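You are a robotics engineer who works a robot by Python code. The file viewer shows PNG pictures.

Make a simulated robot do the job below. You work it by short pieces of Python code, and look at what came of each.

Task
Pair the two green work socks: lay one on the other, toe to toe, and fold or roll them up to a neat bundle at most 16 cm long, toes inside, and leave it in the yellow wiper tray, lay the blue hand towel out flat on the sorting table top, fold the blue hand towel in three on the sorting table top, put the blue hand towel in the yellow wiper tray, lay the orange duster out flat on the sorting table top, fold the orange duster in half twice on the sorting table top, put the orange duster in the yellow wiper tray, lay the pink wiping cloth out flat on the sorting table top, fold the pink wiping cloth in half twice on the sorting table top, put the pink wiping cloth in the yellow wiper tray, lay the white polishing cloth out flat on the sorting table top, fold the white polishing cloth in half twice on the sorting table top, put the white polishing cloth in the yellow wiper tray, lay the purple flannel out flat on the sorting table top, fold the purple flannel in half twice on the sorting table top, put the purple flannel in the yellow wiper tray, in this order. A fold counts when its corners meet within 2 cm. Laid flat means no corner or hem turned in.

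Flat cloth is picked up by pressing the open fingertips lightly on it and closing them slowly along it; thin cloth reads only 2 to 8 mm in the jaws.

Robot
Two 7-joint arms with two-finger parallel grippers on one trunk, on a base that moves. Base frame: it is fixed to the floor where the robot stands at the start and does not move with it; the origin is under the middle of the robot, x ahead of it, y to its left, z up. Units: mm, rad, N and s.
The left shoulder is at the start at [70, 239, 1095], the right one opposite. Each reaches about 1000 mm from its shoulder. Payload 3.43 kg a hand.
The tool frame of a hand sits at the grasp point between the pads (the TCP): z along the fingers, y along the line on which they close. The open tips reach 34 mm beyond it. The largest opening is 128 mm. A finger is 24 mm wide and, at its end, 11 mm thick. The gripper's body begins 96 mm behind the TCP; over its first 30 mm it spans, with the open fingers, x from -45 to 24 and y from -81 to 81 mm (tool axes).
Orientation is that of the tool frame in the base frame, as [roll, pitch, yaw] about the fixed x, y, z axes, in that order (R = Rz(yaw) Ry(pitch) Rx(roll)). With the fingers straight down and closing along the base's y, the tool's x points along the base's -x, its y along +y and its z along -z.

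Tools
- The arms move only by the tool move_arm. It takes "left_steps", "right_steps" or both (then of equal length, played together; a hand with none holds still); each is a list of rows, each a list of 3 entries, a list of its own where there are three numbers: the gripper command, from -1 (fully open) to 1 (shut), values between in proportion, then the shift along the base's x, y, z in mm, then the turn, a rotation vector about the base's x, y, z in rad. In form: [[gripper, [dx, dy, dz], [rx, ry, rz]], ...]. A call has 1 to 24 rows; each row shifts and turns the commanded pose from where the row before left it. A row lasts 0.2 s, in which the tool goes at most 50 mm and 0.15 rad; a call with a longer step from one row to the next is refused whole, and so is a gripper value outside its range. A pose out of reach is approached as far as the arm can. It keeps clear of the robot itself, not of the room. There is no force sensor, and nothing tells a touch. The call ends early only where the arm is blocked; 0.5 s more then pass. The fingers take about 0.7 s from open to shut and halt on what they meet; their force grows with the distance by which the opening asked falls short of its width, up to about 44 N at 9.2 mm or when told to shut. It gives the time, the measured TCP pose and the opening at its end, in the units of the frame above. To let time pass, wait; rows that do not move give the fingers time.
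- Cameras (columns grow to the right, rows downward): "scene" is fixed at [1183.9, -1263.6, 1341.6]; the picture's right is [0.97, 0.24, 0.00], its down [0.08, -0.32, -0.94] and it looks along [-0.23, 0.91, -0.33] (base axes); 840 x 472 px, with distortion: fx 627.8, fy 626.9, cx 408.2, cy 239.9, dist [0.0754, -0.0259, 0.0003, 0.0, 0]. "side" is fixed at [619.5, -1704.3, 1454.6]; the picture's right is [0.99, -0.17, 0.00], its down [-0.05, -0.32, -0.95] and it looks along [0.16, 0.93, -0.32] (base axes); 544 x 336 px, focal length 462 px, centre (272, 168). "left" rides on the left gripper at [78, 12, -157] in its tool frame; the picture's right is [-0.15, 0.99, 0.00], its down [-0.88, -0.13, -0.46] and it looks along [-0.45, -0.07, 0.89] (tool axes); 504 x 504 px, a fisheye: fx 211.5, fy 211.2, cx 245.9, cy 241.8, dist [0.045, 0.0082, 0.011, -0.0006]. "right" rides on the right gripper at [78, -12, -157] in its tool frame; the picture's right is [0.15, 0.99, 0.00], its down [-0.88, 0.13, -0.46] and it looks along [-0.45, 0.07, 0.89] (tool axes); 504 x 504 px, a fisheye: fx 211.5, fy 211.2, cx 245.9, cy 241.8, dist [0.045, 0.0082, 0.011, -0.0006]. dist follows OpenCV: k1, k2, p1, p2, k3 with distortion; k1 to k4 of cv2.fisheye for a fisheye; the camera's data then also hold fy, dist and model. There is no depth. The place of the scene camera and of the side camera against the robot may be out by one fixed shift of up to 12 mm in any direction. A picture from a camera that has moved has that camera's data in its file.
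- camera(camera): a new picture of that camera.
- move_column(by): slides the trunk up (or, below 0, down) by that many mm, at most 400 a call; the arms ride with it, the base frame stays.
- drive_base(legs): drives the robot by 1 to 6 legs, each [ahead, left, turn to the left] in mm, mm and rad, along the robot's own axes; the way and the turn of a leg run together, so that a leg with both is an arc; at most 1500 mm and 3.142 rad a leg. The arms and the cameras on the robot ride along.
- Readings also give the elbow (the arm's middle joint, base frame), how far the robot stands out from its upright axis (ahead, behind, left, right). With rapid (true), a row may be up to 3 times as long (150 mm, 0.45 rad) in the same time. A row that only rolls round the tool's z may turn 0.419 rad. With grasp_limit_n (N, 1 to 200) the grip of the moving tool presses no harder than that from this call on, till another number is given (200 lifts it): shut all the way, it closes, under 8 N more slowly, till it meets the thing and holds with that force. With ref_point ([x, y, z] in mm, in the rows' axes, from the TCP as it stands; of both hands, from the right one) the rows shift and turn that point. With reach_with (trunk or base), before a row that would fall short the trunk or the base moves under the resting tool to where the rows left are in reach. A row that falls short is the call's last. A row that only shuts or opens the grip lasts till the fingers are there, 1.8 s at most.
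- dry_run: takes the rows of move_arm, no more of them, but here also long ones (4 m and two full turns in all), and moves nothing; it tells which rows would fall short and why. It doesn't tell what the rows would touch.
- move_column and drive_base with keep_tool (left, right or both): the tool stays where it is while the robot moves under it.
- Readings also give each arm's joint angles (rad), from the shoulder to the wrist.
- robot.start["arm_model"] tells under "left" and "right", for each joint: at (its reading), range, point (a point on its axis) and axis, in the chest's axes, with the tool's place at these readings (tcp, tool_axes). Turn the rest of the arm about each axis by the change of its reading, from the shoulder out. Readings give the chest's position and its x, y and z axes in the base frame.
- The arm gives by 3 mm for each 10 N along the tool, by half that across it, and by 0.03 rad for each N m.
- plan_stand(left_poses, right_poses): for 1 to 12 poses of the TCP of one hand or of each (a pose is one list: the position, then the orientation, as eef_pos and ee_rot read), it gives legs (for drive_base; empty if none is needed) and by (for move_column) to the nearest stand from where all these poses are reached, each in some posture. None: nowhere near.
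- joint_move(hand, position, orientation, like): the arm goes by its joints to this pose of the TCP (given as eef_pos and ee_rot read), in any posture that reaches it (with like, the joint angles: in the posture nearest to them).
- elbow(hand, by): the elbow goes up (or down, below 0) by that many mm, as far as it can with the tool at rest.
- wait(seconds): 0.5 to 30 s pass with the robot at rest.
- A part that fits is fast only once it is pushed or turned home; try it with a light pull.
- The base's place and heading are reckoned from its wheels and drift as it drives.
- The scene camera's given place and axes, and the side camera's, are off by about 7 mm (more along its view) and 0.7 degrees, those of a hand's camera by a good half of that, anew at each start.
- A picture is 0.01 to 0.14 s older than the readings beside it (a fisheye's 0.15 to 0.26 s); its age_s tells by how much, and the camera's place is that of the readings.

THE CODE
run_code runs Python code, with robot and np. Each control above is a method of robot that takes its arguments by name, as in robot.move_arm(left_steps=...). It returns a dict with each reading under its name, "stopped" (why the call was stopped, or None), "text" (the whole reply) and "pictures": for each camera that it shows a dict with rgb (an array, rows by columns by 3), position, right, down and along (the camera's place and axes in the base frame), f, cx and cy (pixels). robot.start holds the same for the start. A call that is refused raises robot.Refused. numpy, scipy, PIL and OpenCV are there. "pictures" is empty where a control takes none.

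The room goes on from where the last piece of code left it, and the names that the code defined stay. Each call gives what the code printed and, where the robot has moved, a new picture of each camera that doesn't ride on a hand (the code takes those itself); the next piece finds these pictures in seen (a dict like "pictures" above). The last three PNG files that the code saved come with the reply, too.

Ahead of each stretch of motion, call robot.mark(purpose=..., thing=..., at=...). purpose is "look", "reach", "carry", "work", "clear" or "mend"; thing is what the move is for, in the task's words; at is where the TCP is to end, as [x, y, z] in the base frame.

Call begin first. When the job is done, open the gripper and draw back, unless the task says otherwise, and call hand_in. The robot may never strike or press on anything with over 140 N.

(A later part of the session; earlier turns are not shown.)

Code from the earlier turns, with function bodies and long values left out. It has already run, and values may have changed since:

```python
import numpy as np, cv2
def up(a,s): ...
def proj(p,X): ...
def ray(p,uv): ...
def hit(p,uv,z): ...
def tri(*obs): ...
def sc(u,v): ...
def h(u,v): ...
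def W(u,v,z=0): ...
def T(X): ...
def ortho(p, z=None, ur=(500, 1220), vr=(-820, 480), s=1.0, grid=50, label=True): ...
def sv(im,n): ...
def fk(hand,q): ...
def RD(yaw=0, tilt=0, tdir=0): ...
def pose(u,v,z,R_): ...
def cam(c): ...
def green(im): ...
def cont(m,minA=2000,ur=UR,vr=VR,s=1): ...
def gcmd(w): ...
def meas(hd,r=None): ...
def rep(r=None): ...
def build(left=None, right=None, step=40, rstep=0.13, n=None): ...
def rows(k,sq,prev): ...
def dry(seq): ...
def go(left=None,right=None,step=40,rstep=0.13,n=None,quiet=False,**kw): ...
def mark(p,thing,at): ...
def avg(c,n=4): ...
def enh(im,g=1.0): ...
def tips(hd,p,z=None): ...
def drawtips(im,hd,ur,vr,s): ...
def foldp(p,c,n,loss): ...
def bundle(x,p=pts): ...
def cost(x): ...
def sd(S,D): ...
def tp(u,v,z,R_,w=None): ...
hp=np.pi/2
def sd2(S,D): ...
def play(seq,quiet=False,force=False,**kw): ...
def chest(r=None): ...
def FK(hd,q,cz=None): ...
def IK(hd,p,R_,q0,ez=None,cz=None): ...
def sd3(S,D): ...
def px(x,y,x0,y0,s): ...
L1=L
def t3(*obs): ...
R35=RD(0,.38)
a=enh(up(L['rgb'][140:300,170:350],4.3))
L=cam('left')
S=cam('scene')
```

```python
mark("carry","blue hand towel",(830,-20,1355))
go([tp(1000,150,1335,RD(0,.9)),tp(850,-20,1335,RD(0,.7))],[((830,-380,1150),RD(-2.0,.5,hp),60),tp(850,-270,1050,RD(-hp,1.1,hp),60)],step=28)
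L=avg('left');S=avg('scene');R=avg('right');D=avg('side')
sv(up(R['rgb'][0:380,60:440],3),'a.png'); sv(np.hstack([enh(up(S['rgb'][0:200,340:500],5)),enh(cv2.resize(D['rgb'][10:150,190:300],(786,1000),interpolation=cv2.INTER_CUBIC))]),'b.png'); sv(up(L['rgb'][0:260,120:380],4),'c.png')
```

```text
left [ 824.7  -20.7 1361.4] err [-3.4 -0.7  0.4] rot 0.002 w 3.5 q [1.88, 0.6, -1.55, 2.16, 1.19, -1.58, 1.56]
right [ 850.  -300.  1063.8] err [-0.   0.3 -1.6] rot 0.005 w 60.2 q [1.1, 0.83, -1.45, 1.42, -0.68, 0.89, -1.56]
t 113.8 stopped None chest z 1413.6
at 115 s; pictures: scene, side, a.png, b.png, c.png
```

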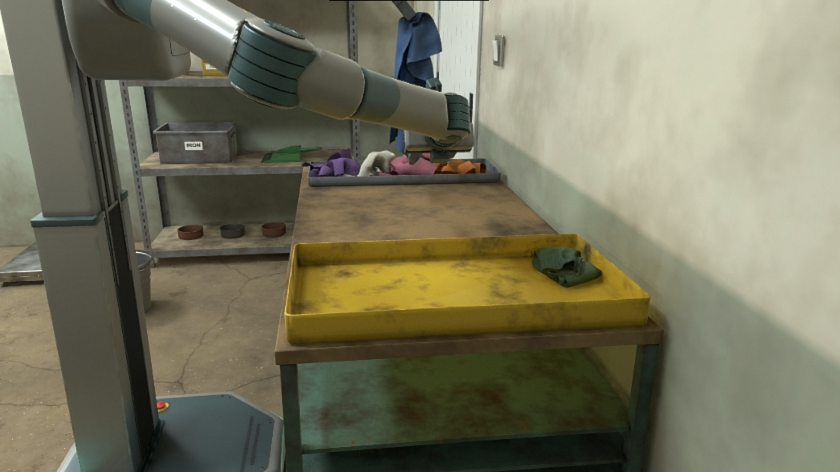

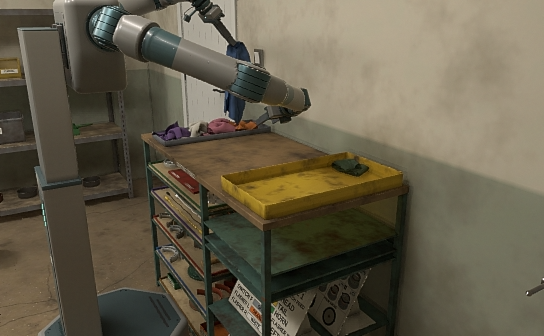

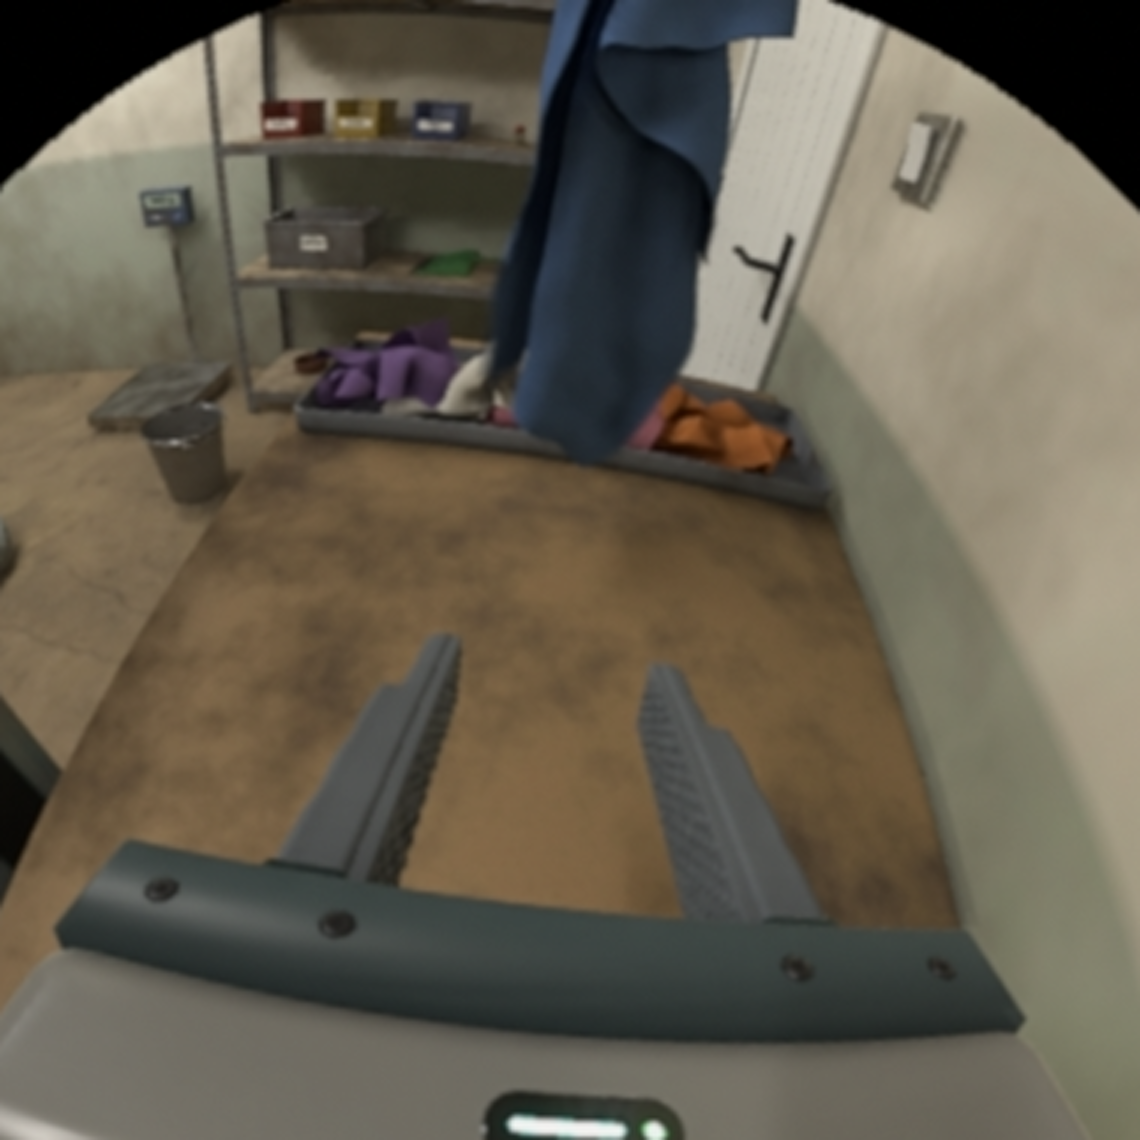

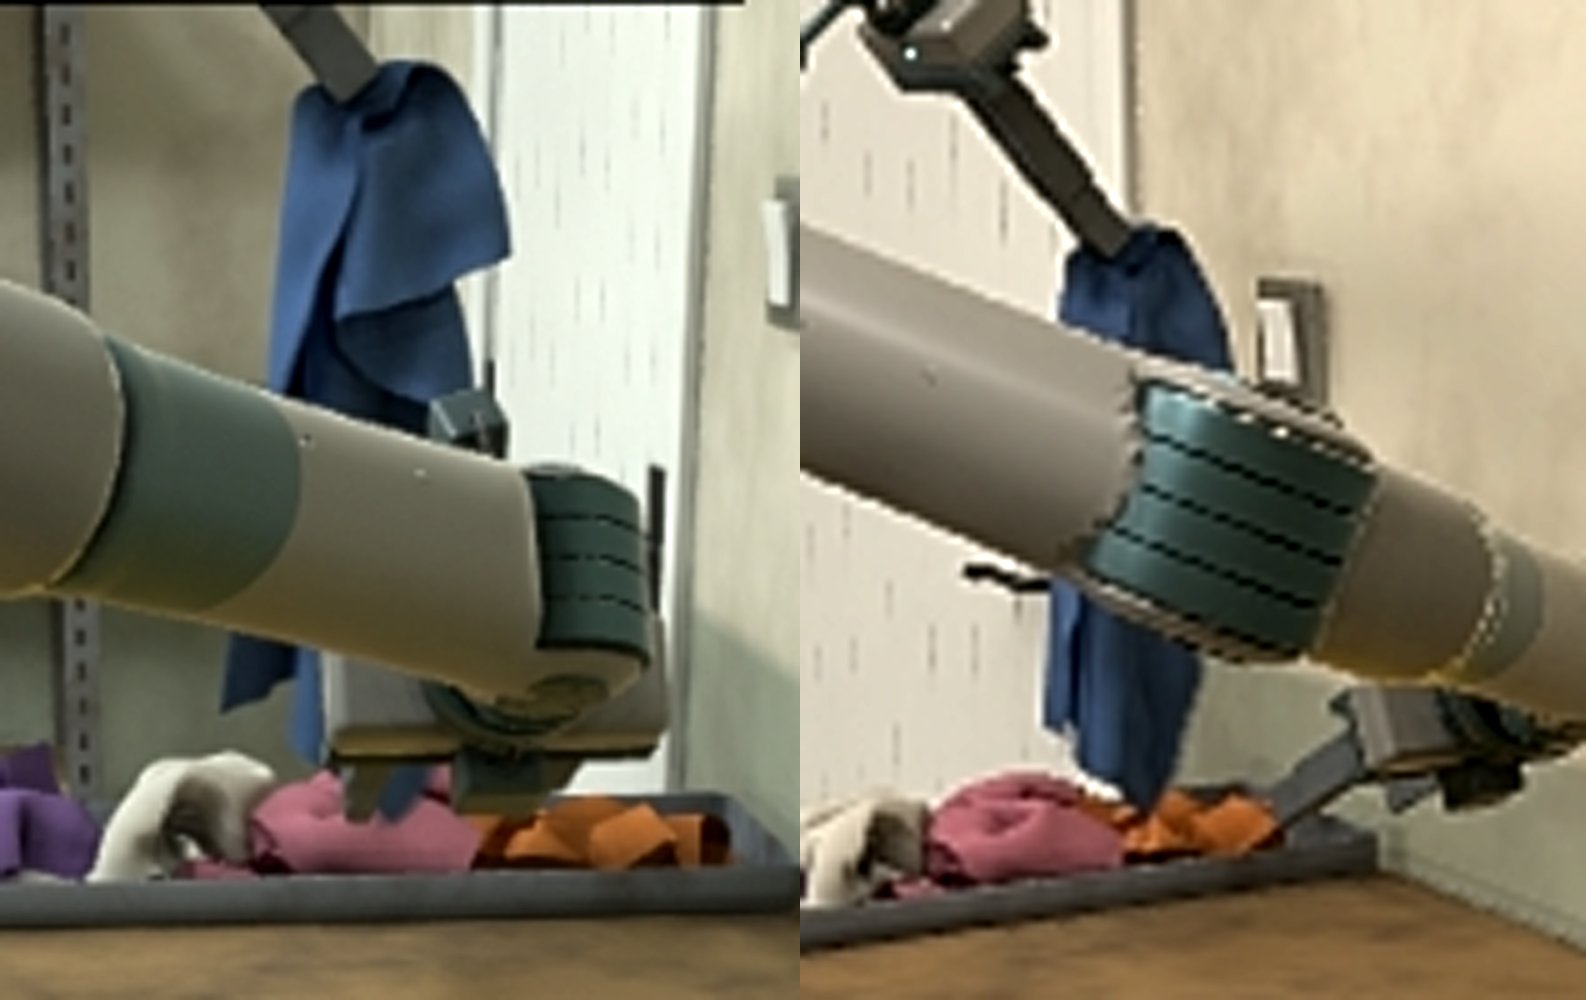

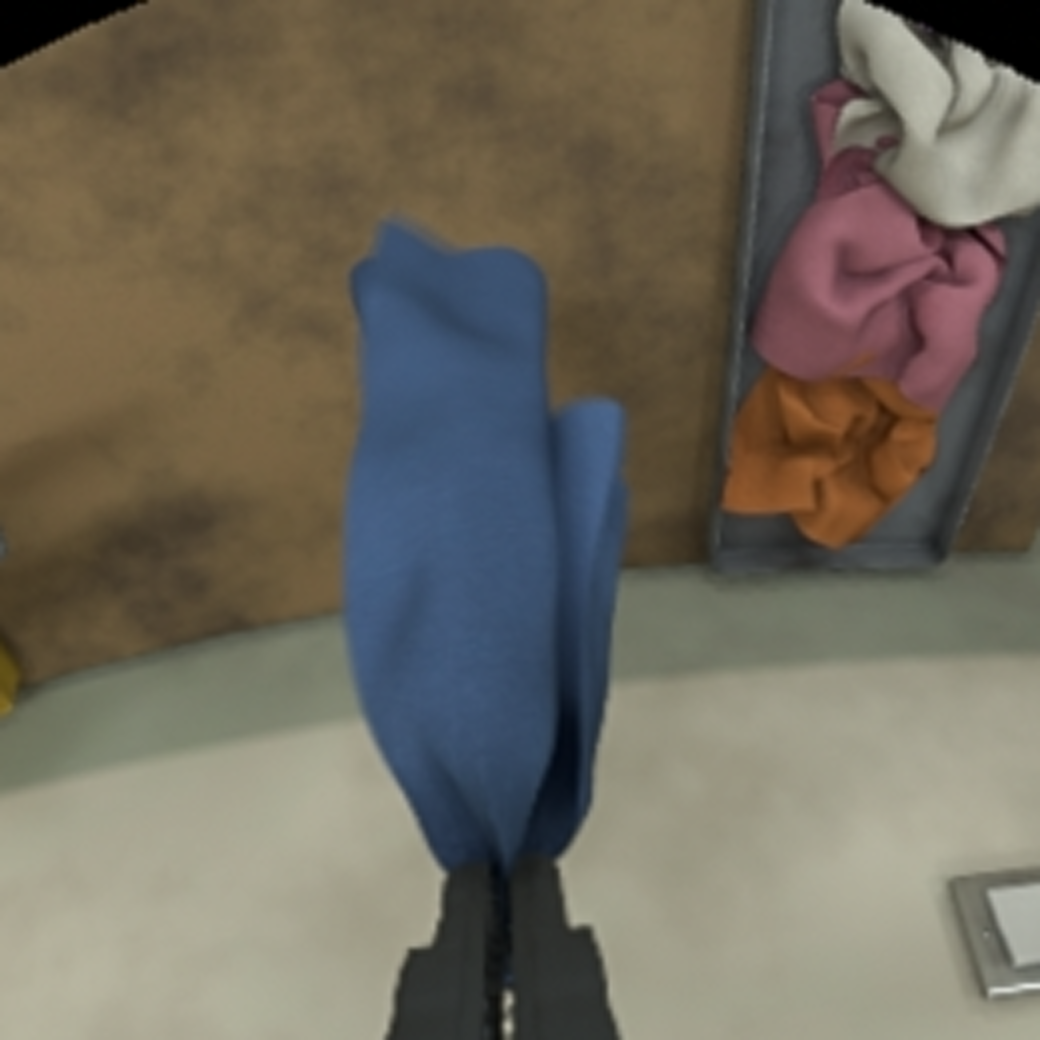

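```python
mark("work","blue hand towel",(810,100,960))
go([tp(835,-150,1300,RD(0,.55)),tp(830,-165,1235,RD(0,.5))],[((830,-420,1110),RD(-2.1,.5,hp),50),((800,-440,1130),RD(-2.7),44)],step=24,quiet=True)
go([tp(828,-130,1180,RD(0,.45)),tp(822,-20,1060,RD(0,.35)),tp(815,90,935,RD(0,.25))],[None,((800,-380,1120),RD(-3.0)),((800,-260,1100),RD(-np.pi))],step=22)
L=avg('left');S=avg('scene');R=avg('right');D=avg('side')
sv(enh(ortho(R,890,(620,1040),(-340,180),2.4,grid=20)),'a.png'); sv(enh(up(S['rgb'][150:250,330:520],7)),'b.png'); sv(enh(ortho(L,890,(620,1040),(-340,180),2.4,grid=20)),'c.png')
```

```text
left [804.2  90.3 967.1] err [-2.3  0.3 -0.8] rot 0.003 w 3.5 q [1.34, 0.75, -1.86, 1.89, 0.98, -1.13, 1.33]
right [ 799.9 -257.9 1100.6] err [-0.1  2.1  0.6] rot 0.009 w 44.4 q [1.77, 0.45, -2.07, 1.79, -1.48, 1.14, 1.28]
t 124.3 stopped None chest z 1414.5
at 124 s; pictures: scene, side, a.png, b.png, c.png
```

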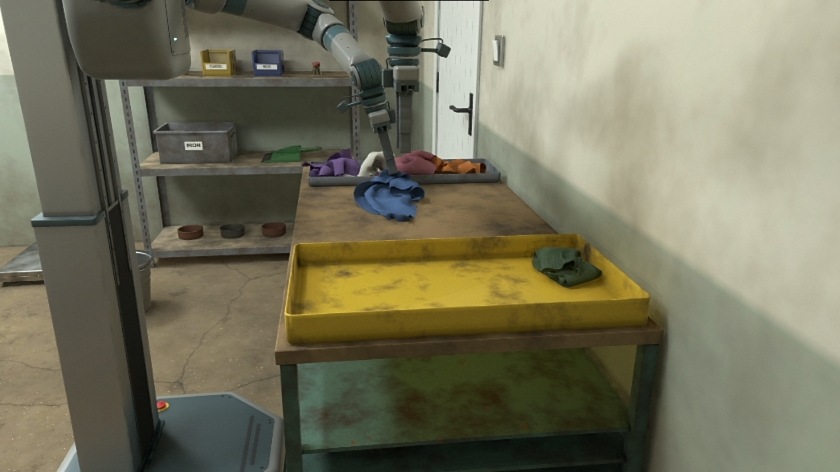

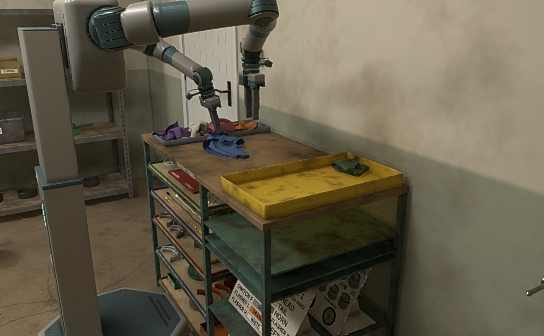

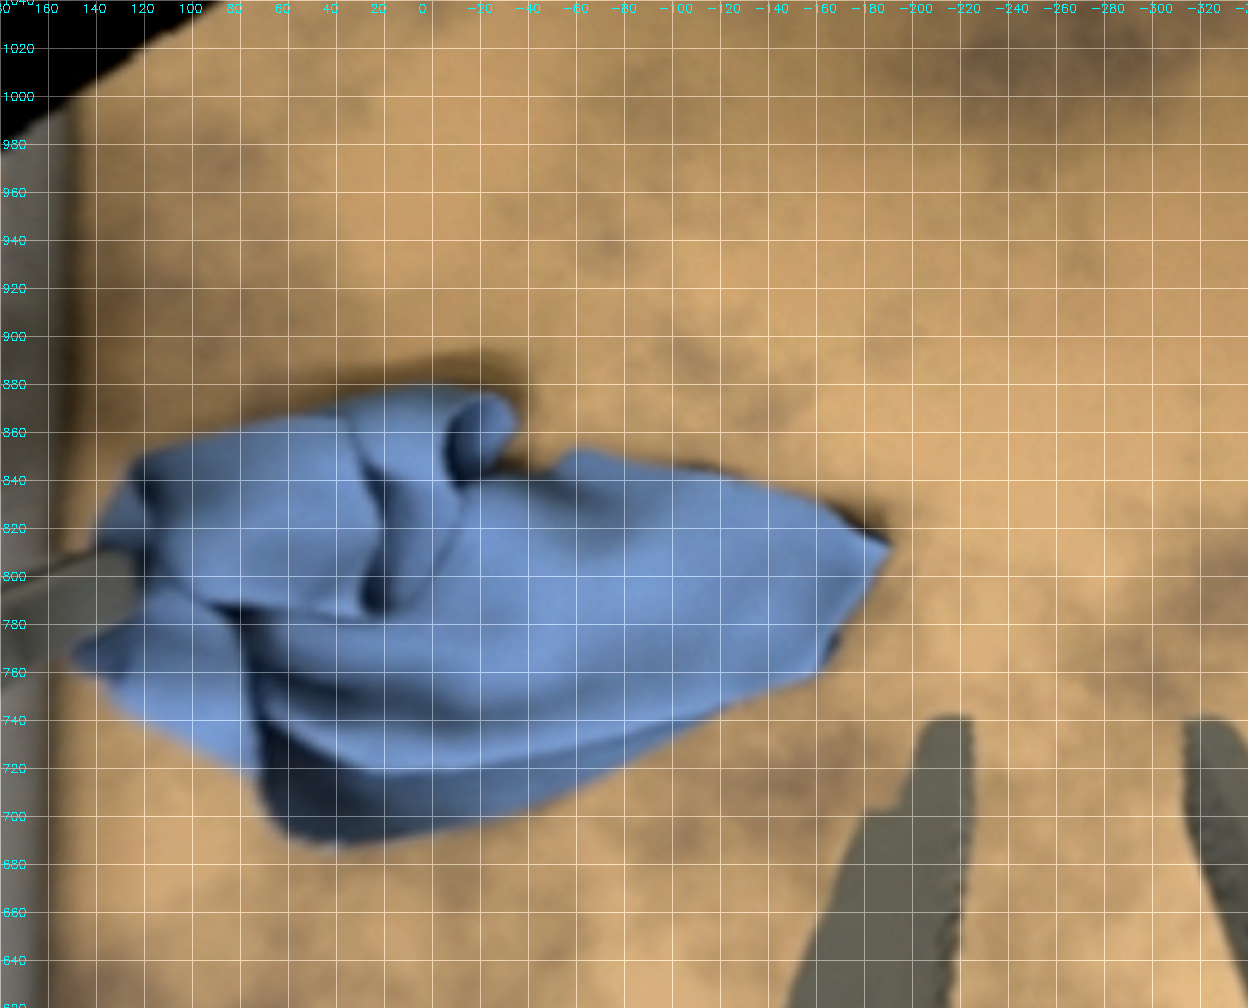

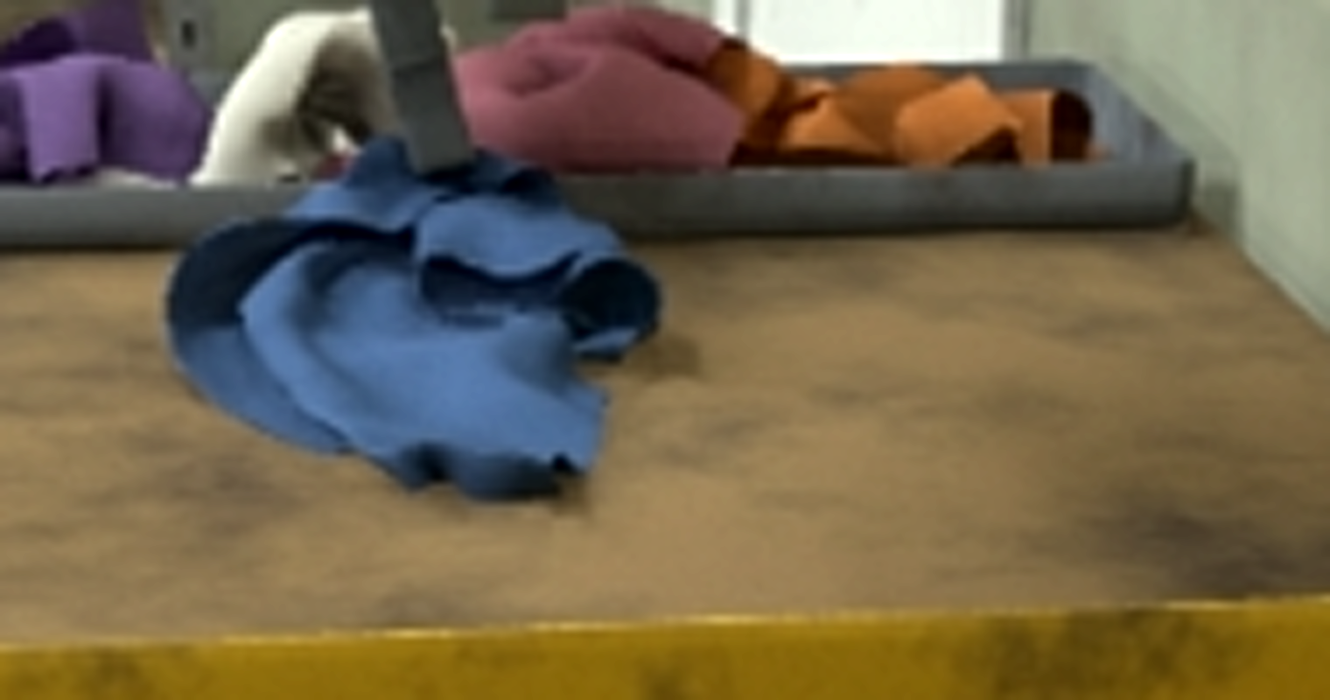

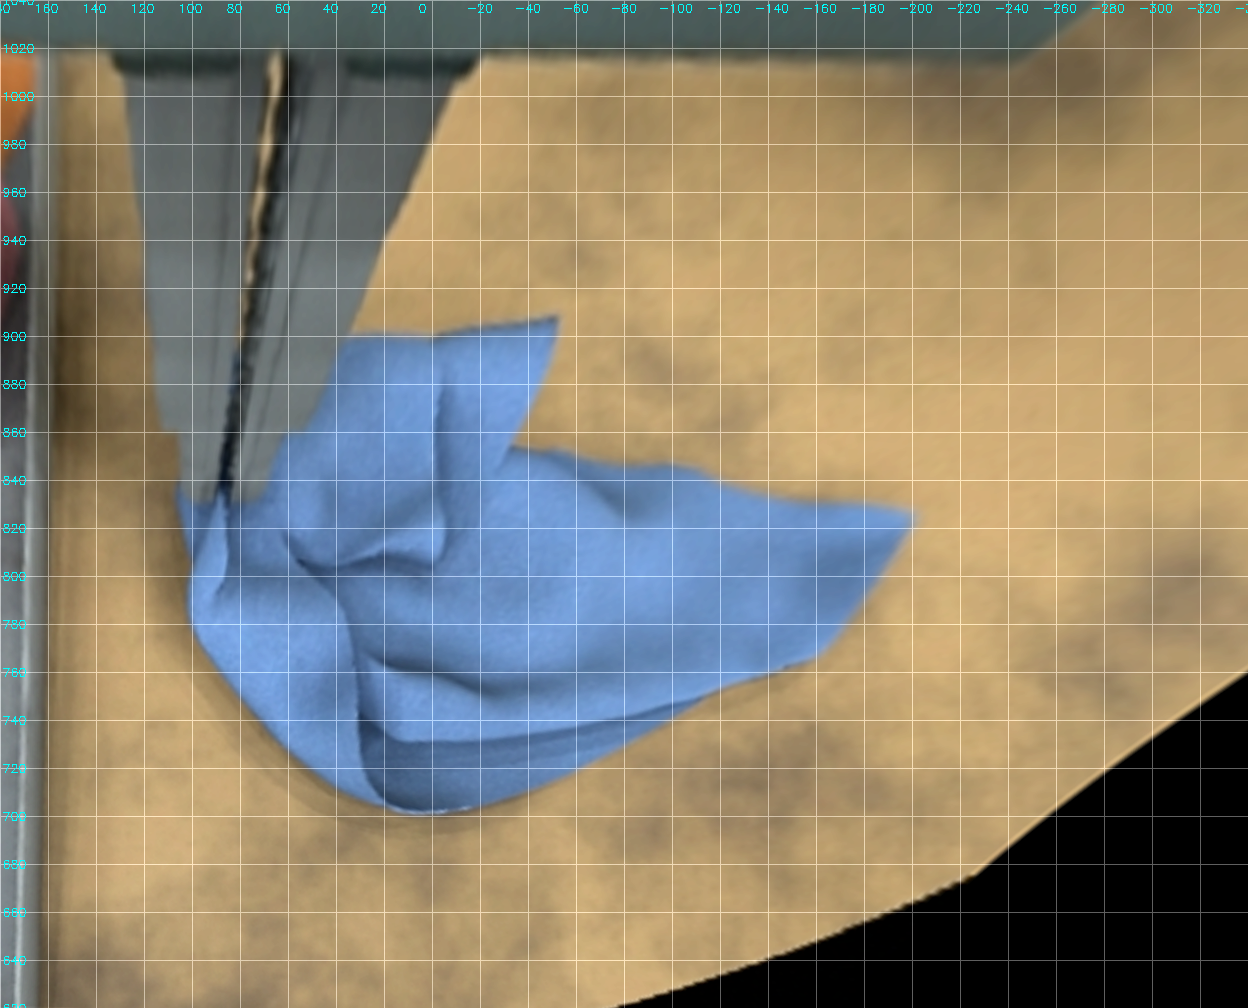

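```python
def oc(p,u,v,z): return (p,proj(p,W(u,v,z)))
B,e=t3(oc(L,825,-202,890),oc(R,812,-190,890),(S,px(556,456,330,150,7))); print(B,e)
print(t3(oc(L,825,-202,890),oc(R,812,-190,890)))
b=np.array([-.37,.93])
c=np.array([817,-191])+b*12
mark("reach","blue hand towel",(c[0],c[1],915))
RB=RD(.38-np.pi)
go([tp(815,90,915,RD(0,.25)),(None,None,34),tp(800,100,1000,RD(0,.2),44),((740,90,1120),RD(0,.1))],
   [((805,-220,1040),RB),((c[0],c[1],990),),((c[0],c[1],955),None,44),((c[0],c[1],948),)],step=[30,30,30,35],n=[0,2,0,0])
L=avg('left');S=avg('scene');R=avg('right')
im=drawtips(enh(ortho(R,897,(740,900),(-260,-100),5,grid=20)),'right',(740,900),(-260,-100),5)
sv(im,'a.png'); sv(enh(ortho(L,890,(620,1040),(-340,180),2.4,grid=20)),'c.png')
```

```text
[ 821.3 -192.   898.8] [1.9, 7.6, 8.5]
(array([ 816.4, -190.1,  899.5]), [3.1, 3.1])
left [ 738.9   88.9 1119.4] err [-1.1 -1.1 -0.6] rot 0.004 w 44.0 q [1.61, 0.84, -1.79, 2.14, 1.39, -1.37, 1.32]
right [ 812.5 -177.4  948.6] err [-0.1  2.4  0.6] rot 0.009 w 44.4 q [1.51, 0.22, -2.12, 1.5, -1.61, 1.01, 0.93]
t 128.0 stopped None chest z 1412.6
at 128 s; pictures: scene, side, a.png, c.png
```

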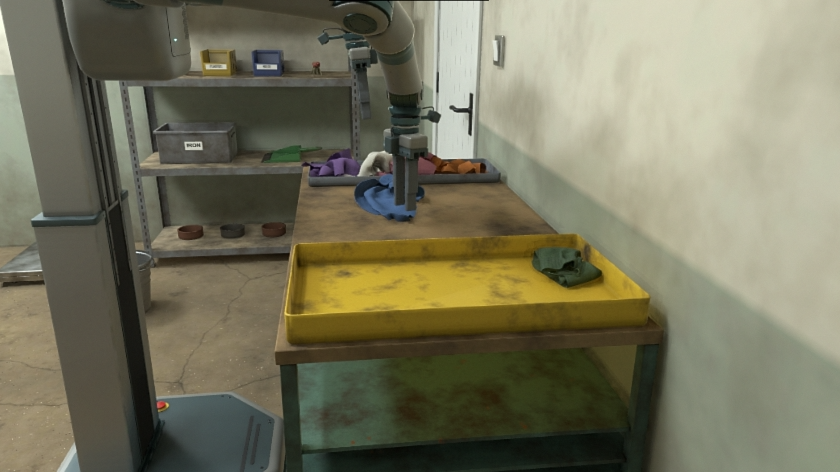

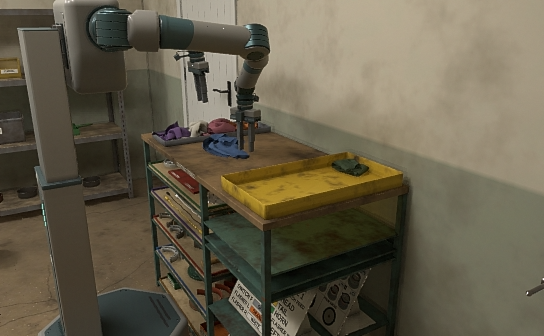

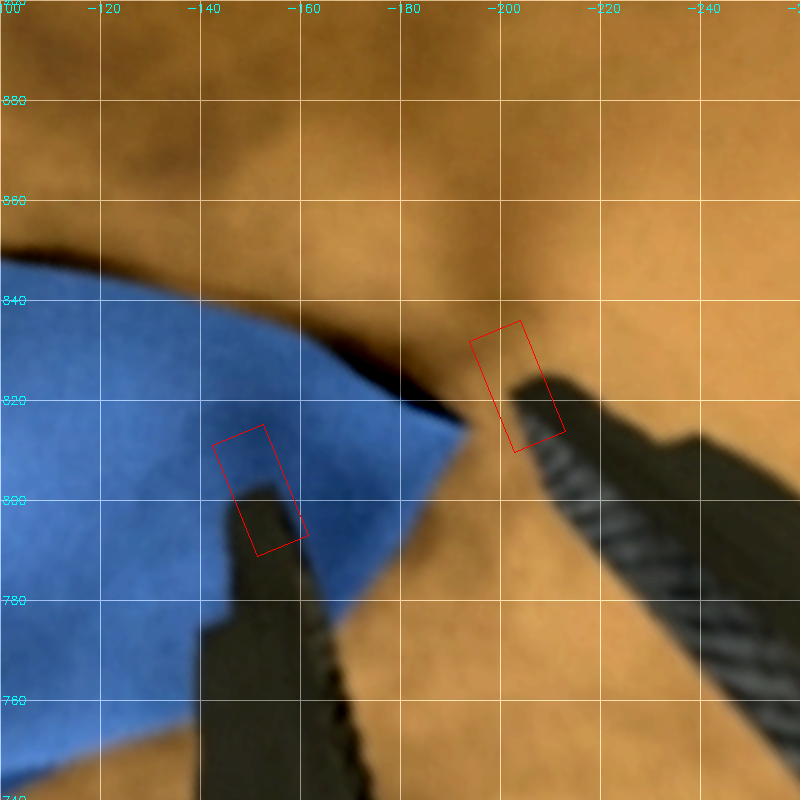

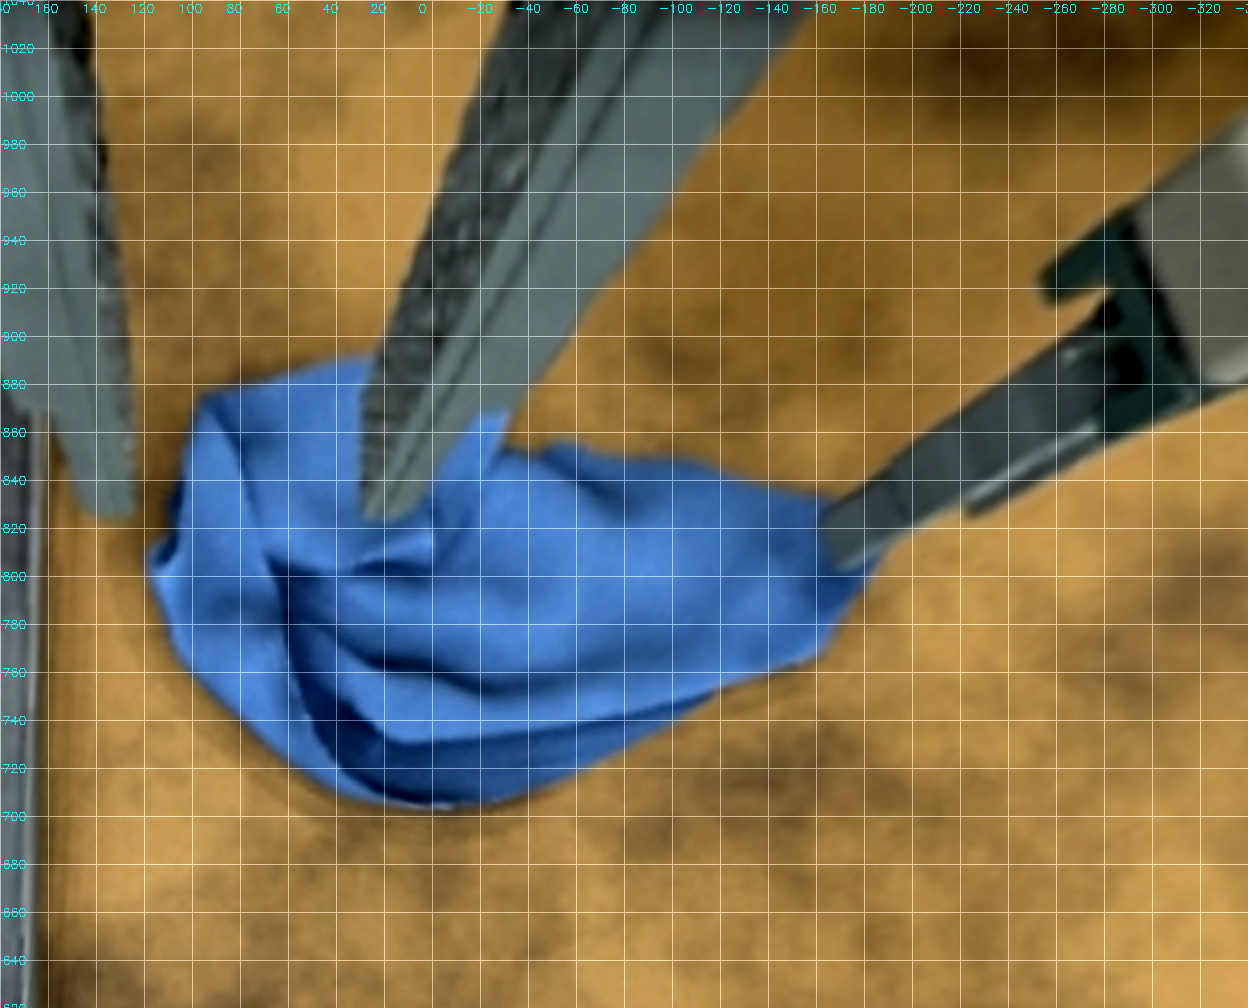

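```python
c=np.array([812,-181.])
go(right=[((c[0],c[1],914),None,36)],step=12,quiet=True)
R=cam('right'); a=enh(up(R['rgb'][160:280,185:325],5.5))
c2=c+b*16
go(right=[((c2[0],c2[1],914),None,0)],n=[6])
R=cam('right'); sv(np.hstack([a,enh(up(R['rgb'][160:280,185:325],5.5))]),'a.png')
assert meas('right')[2]>0.3
mark("work","blue hand towel",(930,-200,1080))
go(right=[((825,-168,970),),((900,-200,1070),)],step=22)
L=avg('left');S=avg('scene');R=avg('right')
sv(enh(up(S['rgb'][110:250,330:520],6)),'b.png'); sv(enh(ortho(L,890,(620,1040),(-340,180),2.4,grid=20)),'c.png')
```

```text
left [ 738.6   89.1 1119.6] err [-1.4 -0.9 -0.4] rot 0.005 w 44.0 q [1.61, 0.84, -1.79, 2.14, 1.39, -1.37, 1.32]
right [ 807.2 -165.8  915.6] err [1.1 0.3 1.6] rot 0.012 w 2.3 q [1.45, 0.18, -2.13, 1.44, -1.64, 0.99, 0.94]
t 131.0 stopped None chest z 1413.2
left [ 738.7   89.  1119.5] err [-1.3 -1.  -0.5] rot 0.005 w 44.0 q [1.6, 0.84, -1.79, 2.14, 1.38, -1.36, 1.32]
right [ 900.5 -197.5 1071.1] err [0.5 2.5 1.1] rot 0.006 w 2.3 q [1.63, 0.24, -1.99, 1.31, -1.41, 1.2, 0.65]
t 133.3 stopped None chest z 1417.4
at 134 s; pictures: scene, side, a.png, b.png, c.png
```

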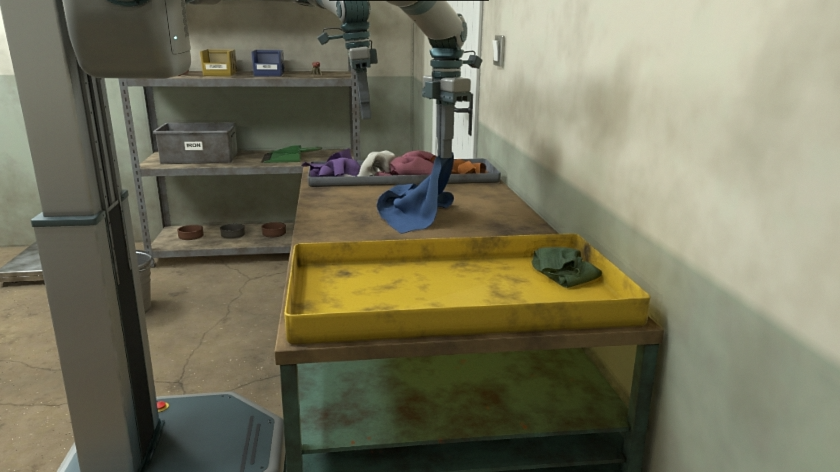

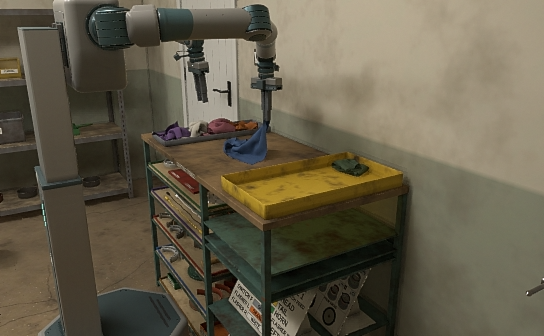

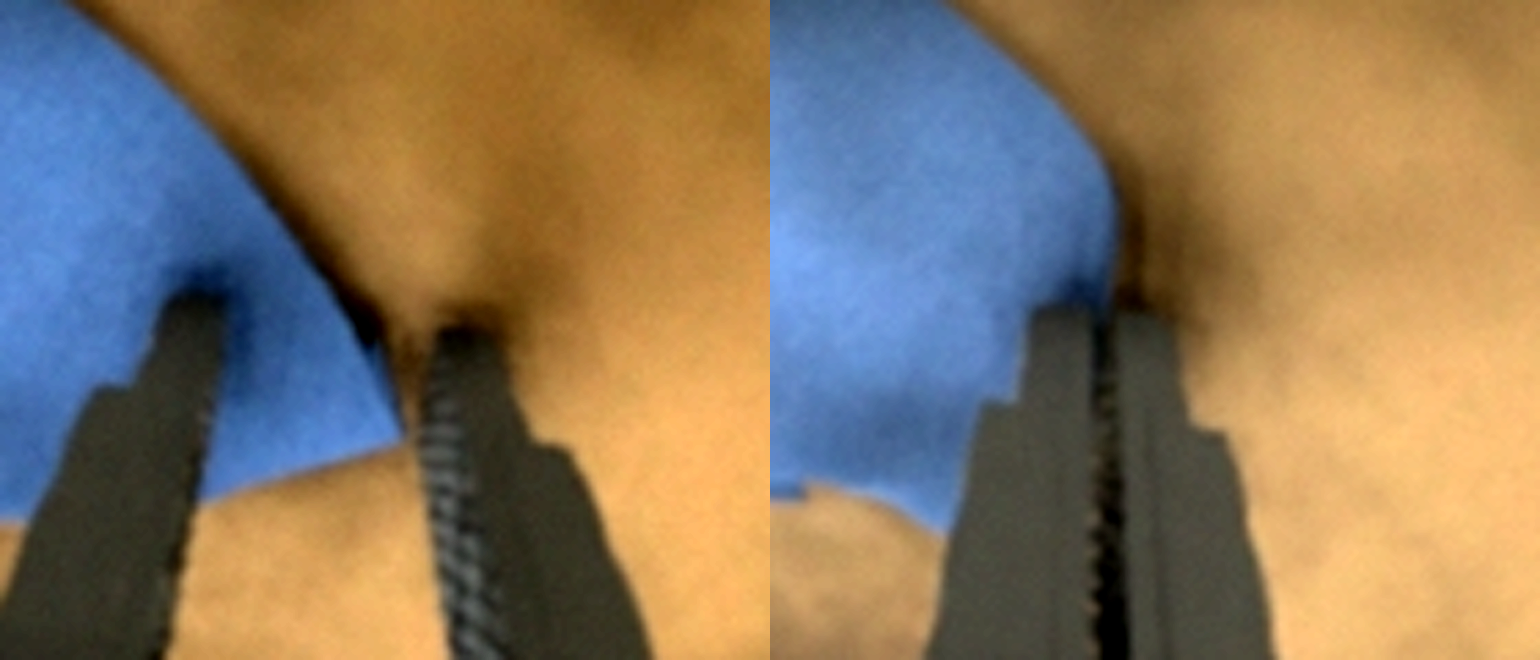

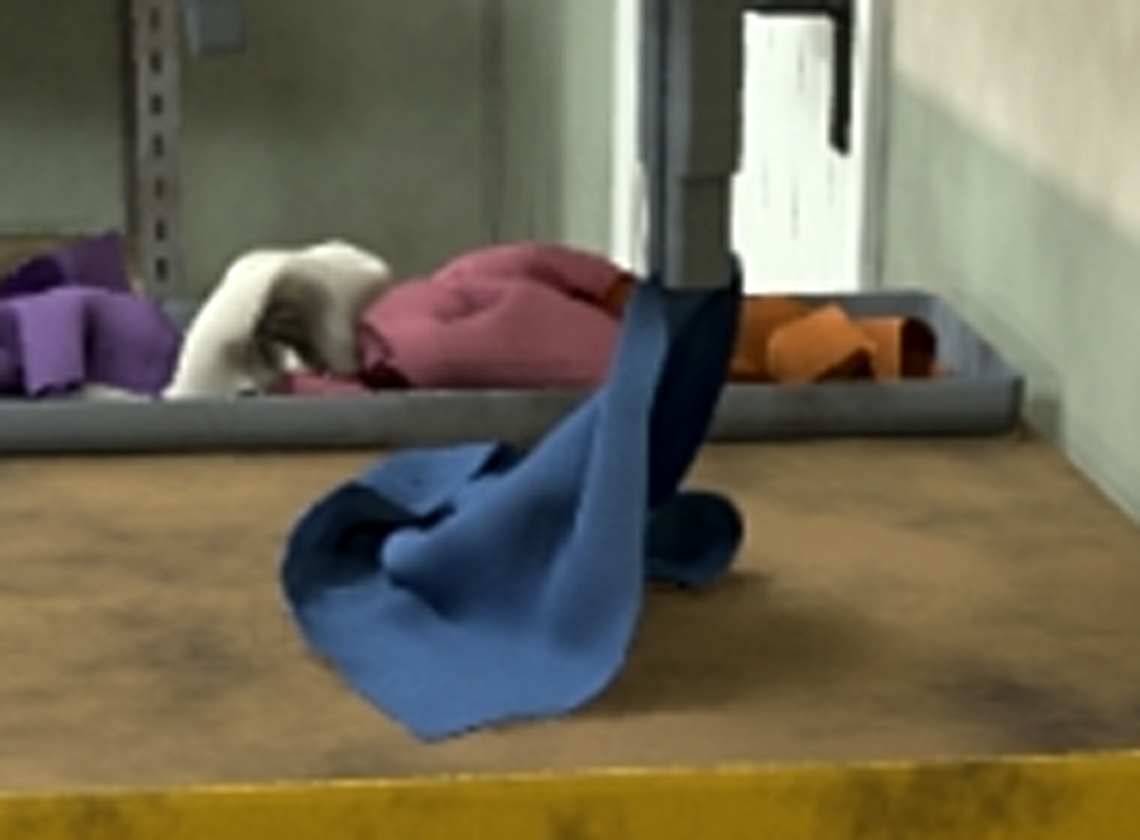

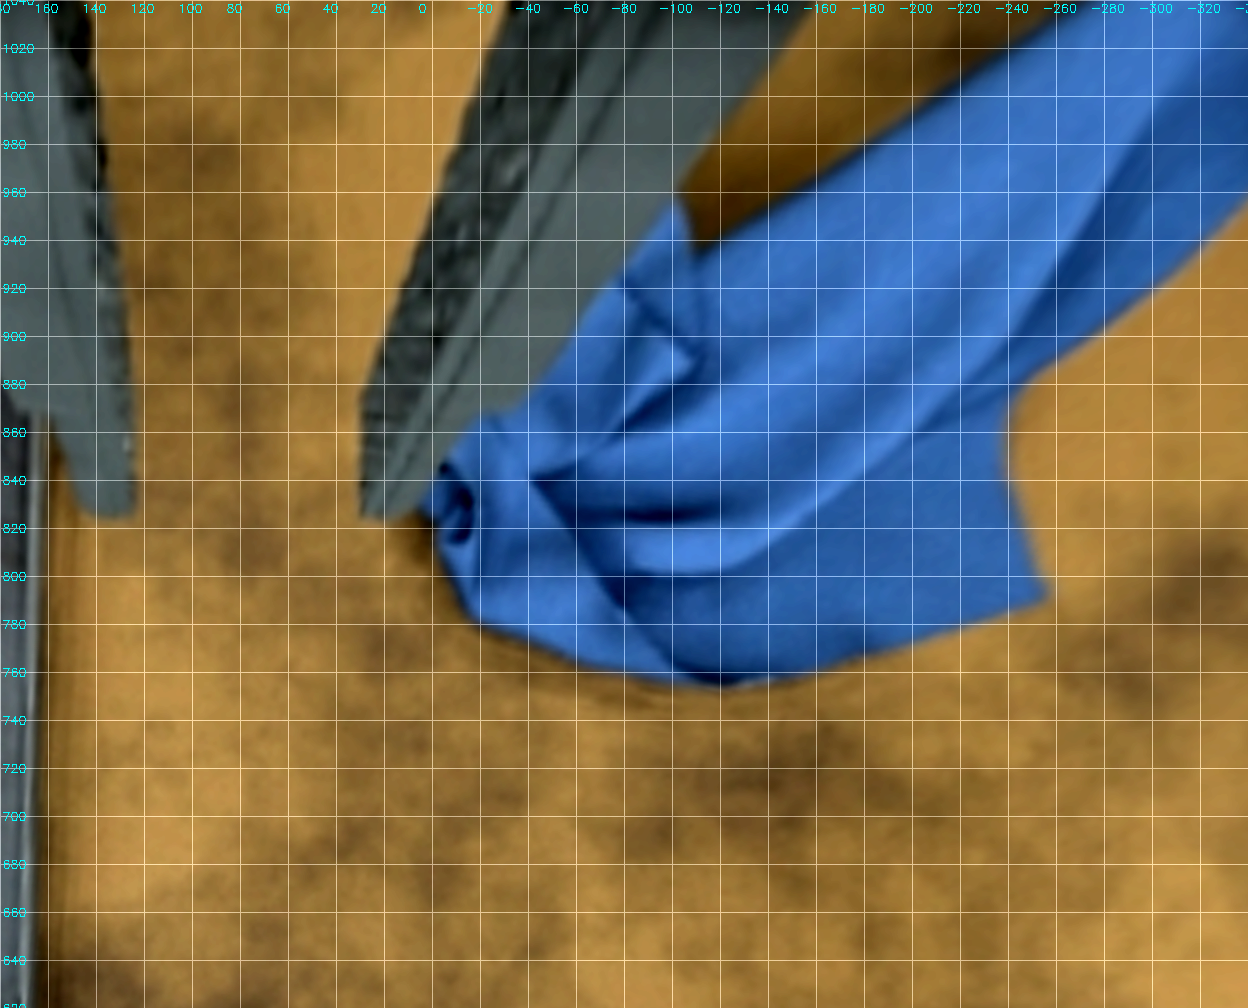

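```python
mark("reach","blue hand towel",(800,-248,915))
RC=RD(-.51)
sq=build([((740,-20,1090),RD(-.2),40),((790,-240,1000),RC,36)],[tp(940,-225,1025,RD(-2.9,.3,hp)),tp(960,-240,1010,RD(-2.95,.45,hp))],step=30)
print(dry(sq)); play(sq)
L=avg('left');S=avg('scene');R=avg('right')
sv(enh(up(S['rgb'][110:250,330:520],6)),'b.png'); sv(drawtips(enh(ortho(L,884,(700,960),(-380,-100),4,grid=20)),'left',(700,960),(-380,-100),4),'c.png')
```

```text
every row is in reach
left [ 787.  -241.1 1000. ] err [-3.  -1.1  0. ] rot 0.008 w 37.1 q [1.39, 0.02, -1.8, 1.4, 1.42, -1.31, 0.92]
right [ 961.3 -253.6 1040.6] err [ 1.3  1.2 -0. ] rot 0.005 w 2.3 q [1.44, 0.43, -1.78, 1.08, -1.16, 1.04, 0.3]
t 137.6 stopped None chest z 1412.5
at 138 s; pictures: scene, side, b.png, c.png
```

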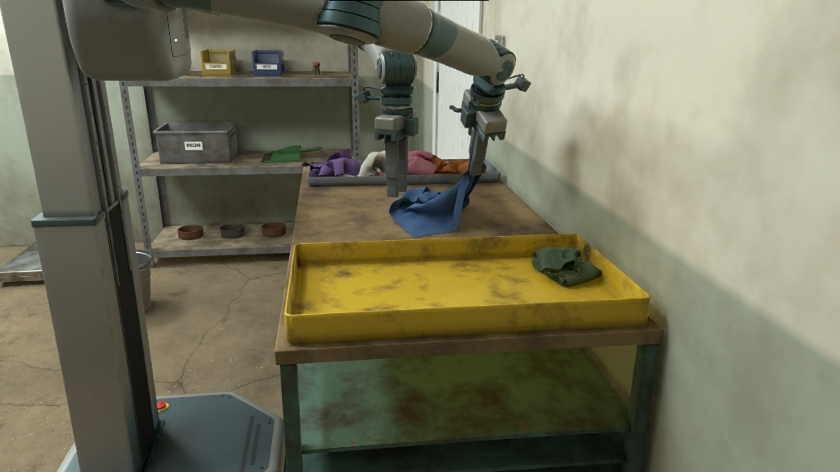

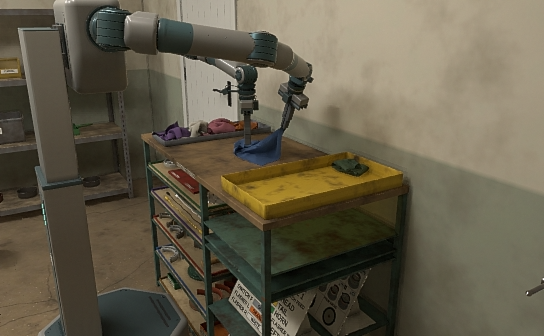

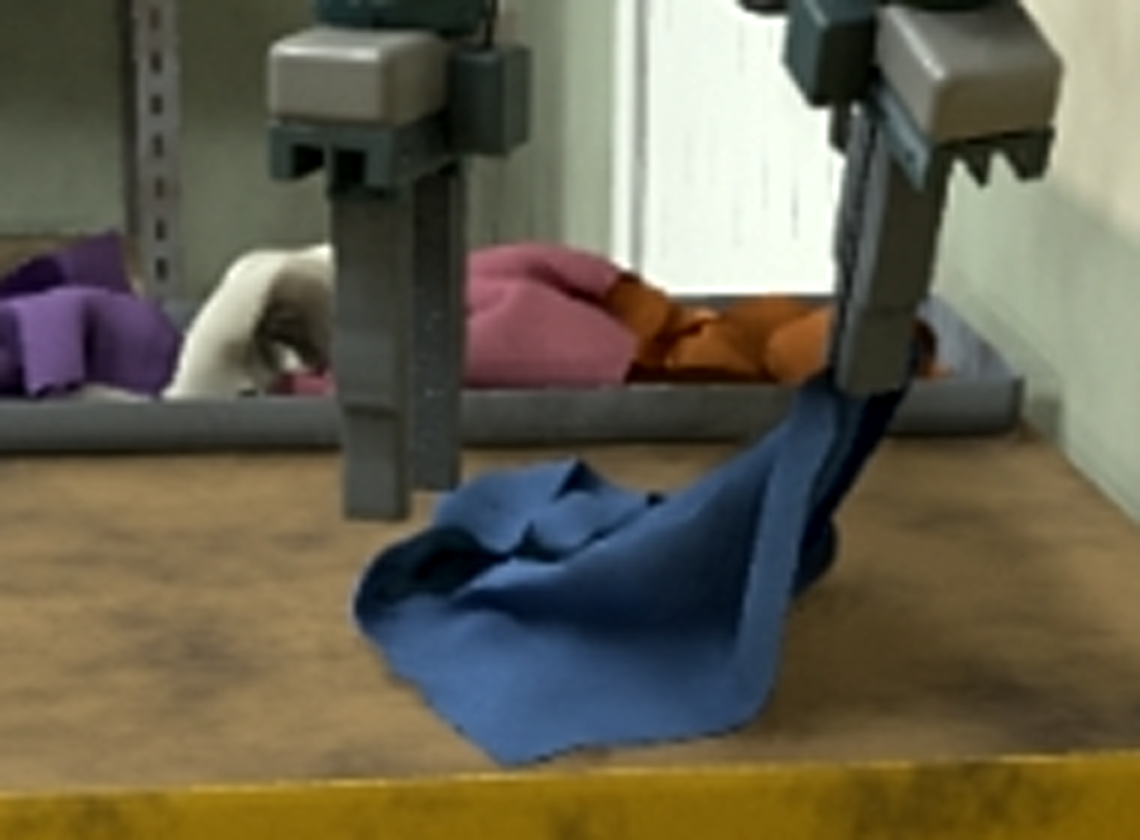

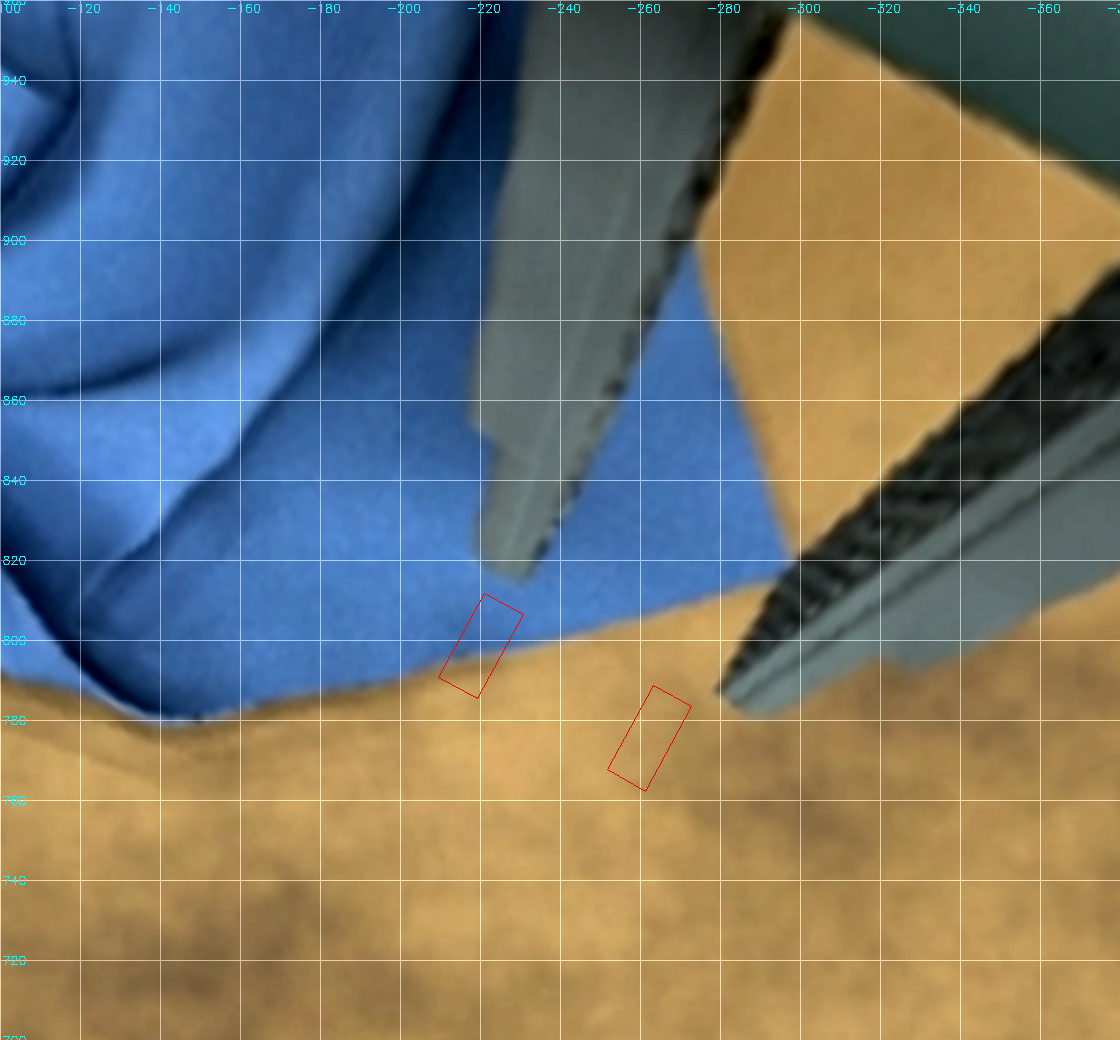

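```python
b=np.array([.48,.877]); c=np.array([817+2,-299.])+13*b
mark("reach","blue hand towel",(c[0],c[1],914))
go([((c[0],c[1],945),),((c[0],c[1],913.5),)],step=[25,11],quiet=True)
L=cam('left'); a=enh(up(L['rgb'][160:280,185:325],5.5))
c2=c+b*16
go([((c2[0],c2[1],913.5),None,0)],n=[6])
L=cam('left'); sv(np.hstack([a,enh(up(L['rgb'][160:280,185:325],5.5))]),'a.png')
```

```text
left [ 829.5 -275.6  915.3] err [-3.4 -2.   1.8] rot 0.005 w 1.8 q [1.24, -0.15, -1.82, 0.96, 1.41, -1.22, 0.67]
right [ 959.2 -253.4 1040.5] err [-0.8  1.4 -0.1] rot 0.005 w 2.3 q [1.43, 0.42, -1.77, 1.07, -1.15, 1.03, 0.3]
t 141.0 stopped None chest z 1413.6
at 141 s; pictures: scene, side, a.png
```

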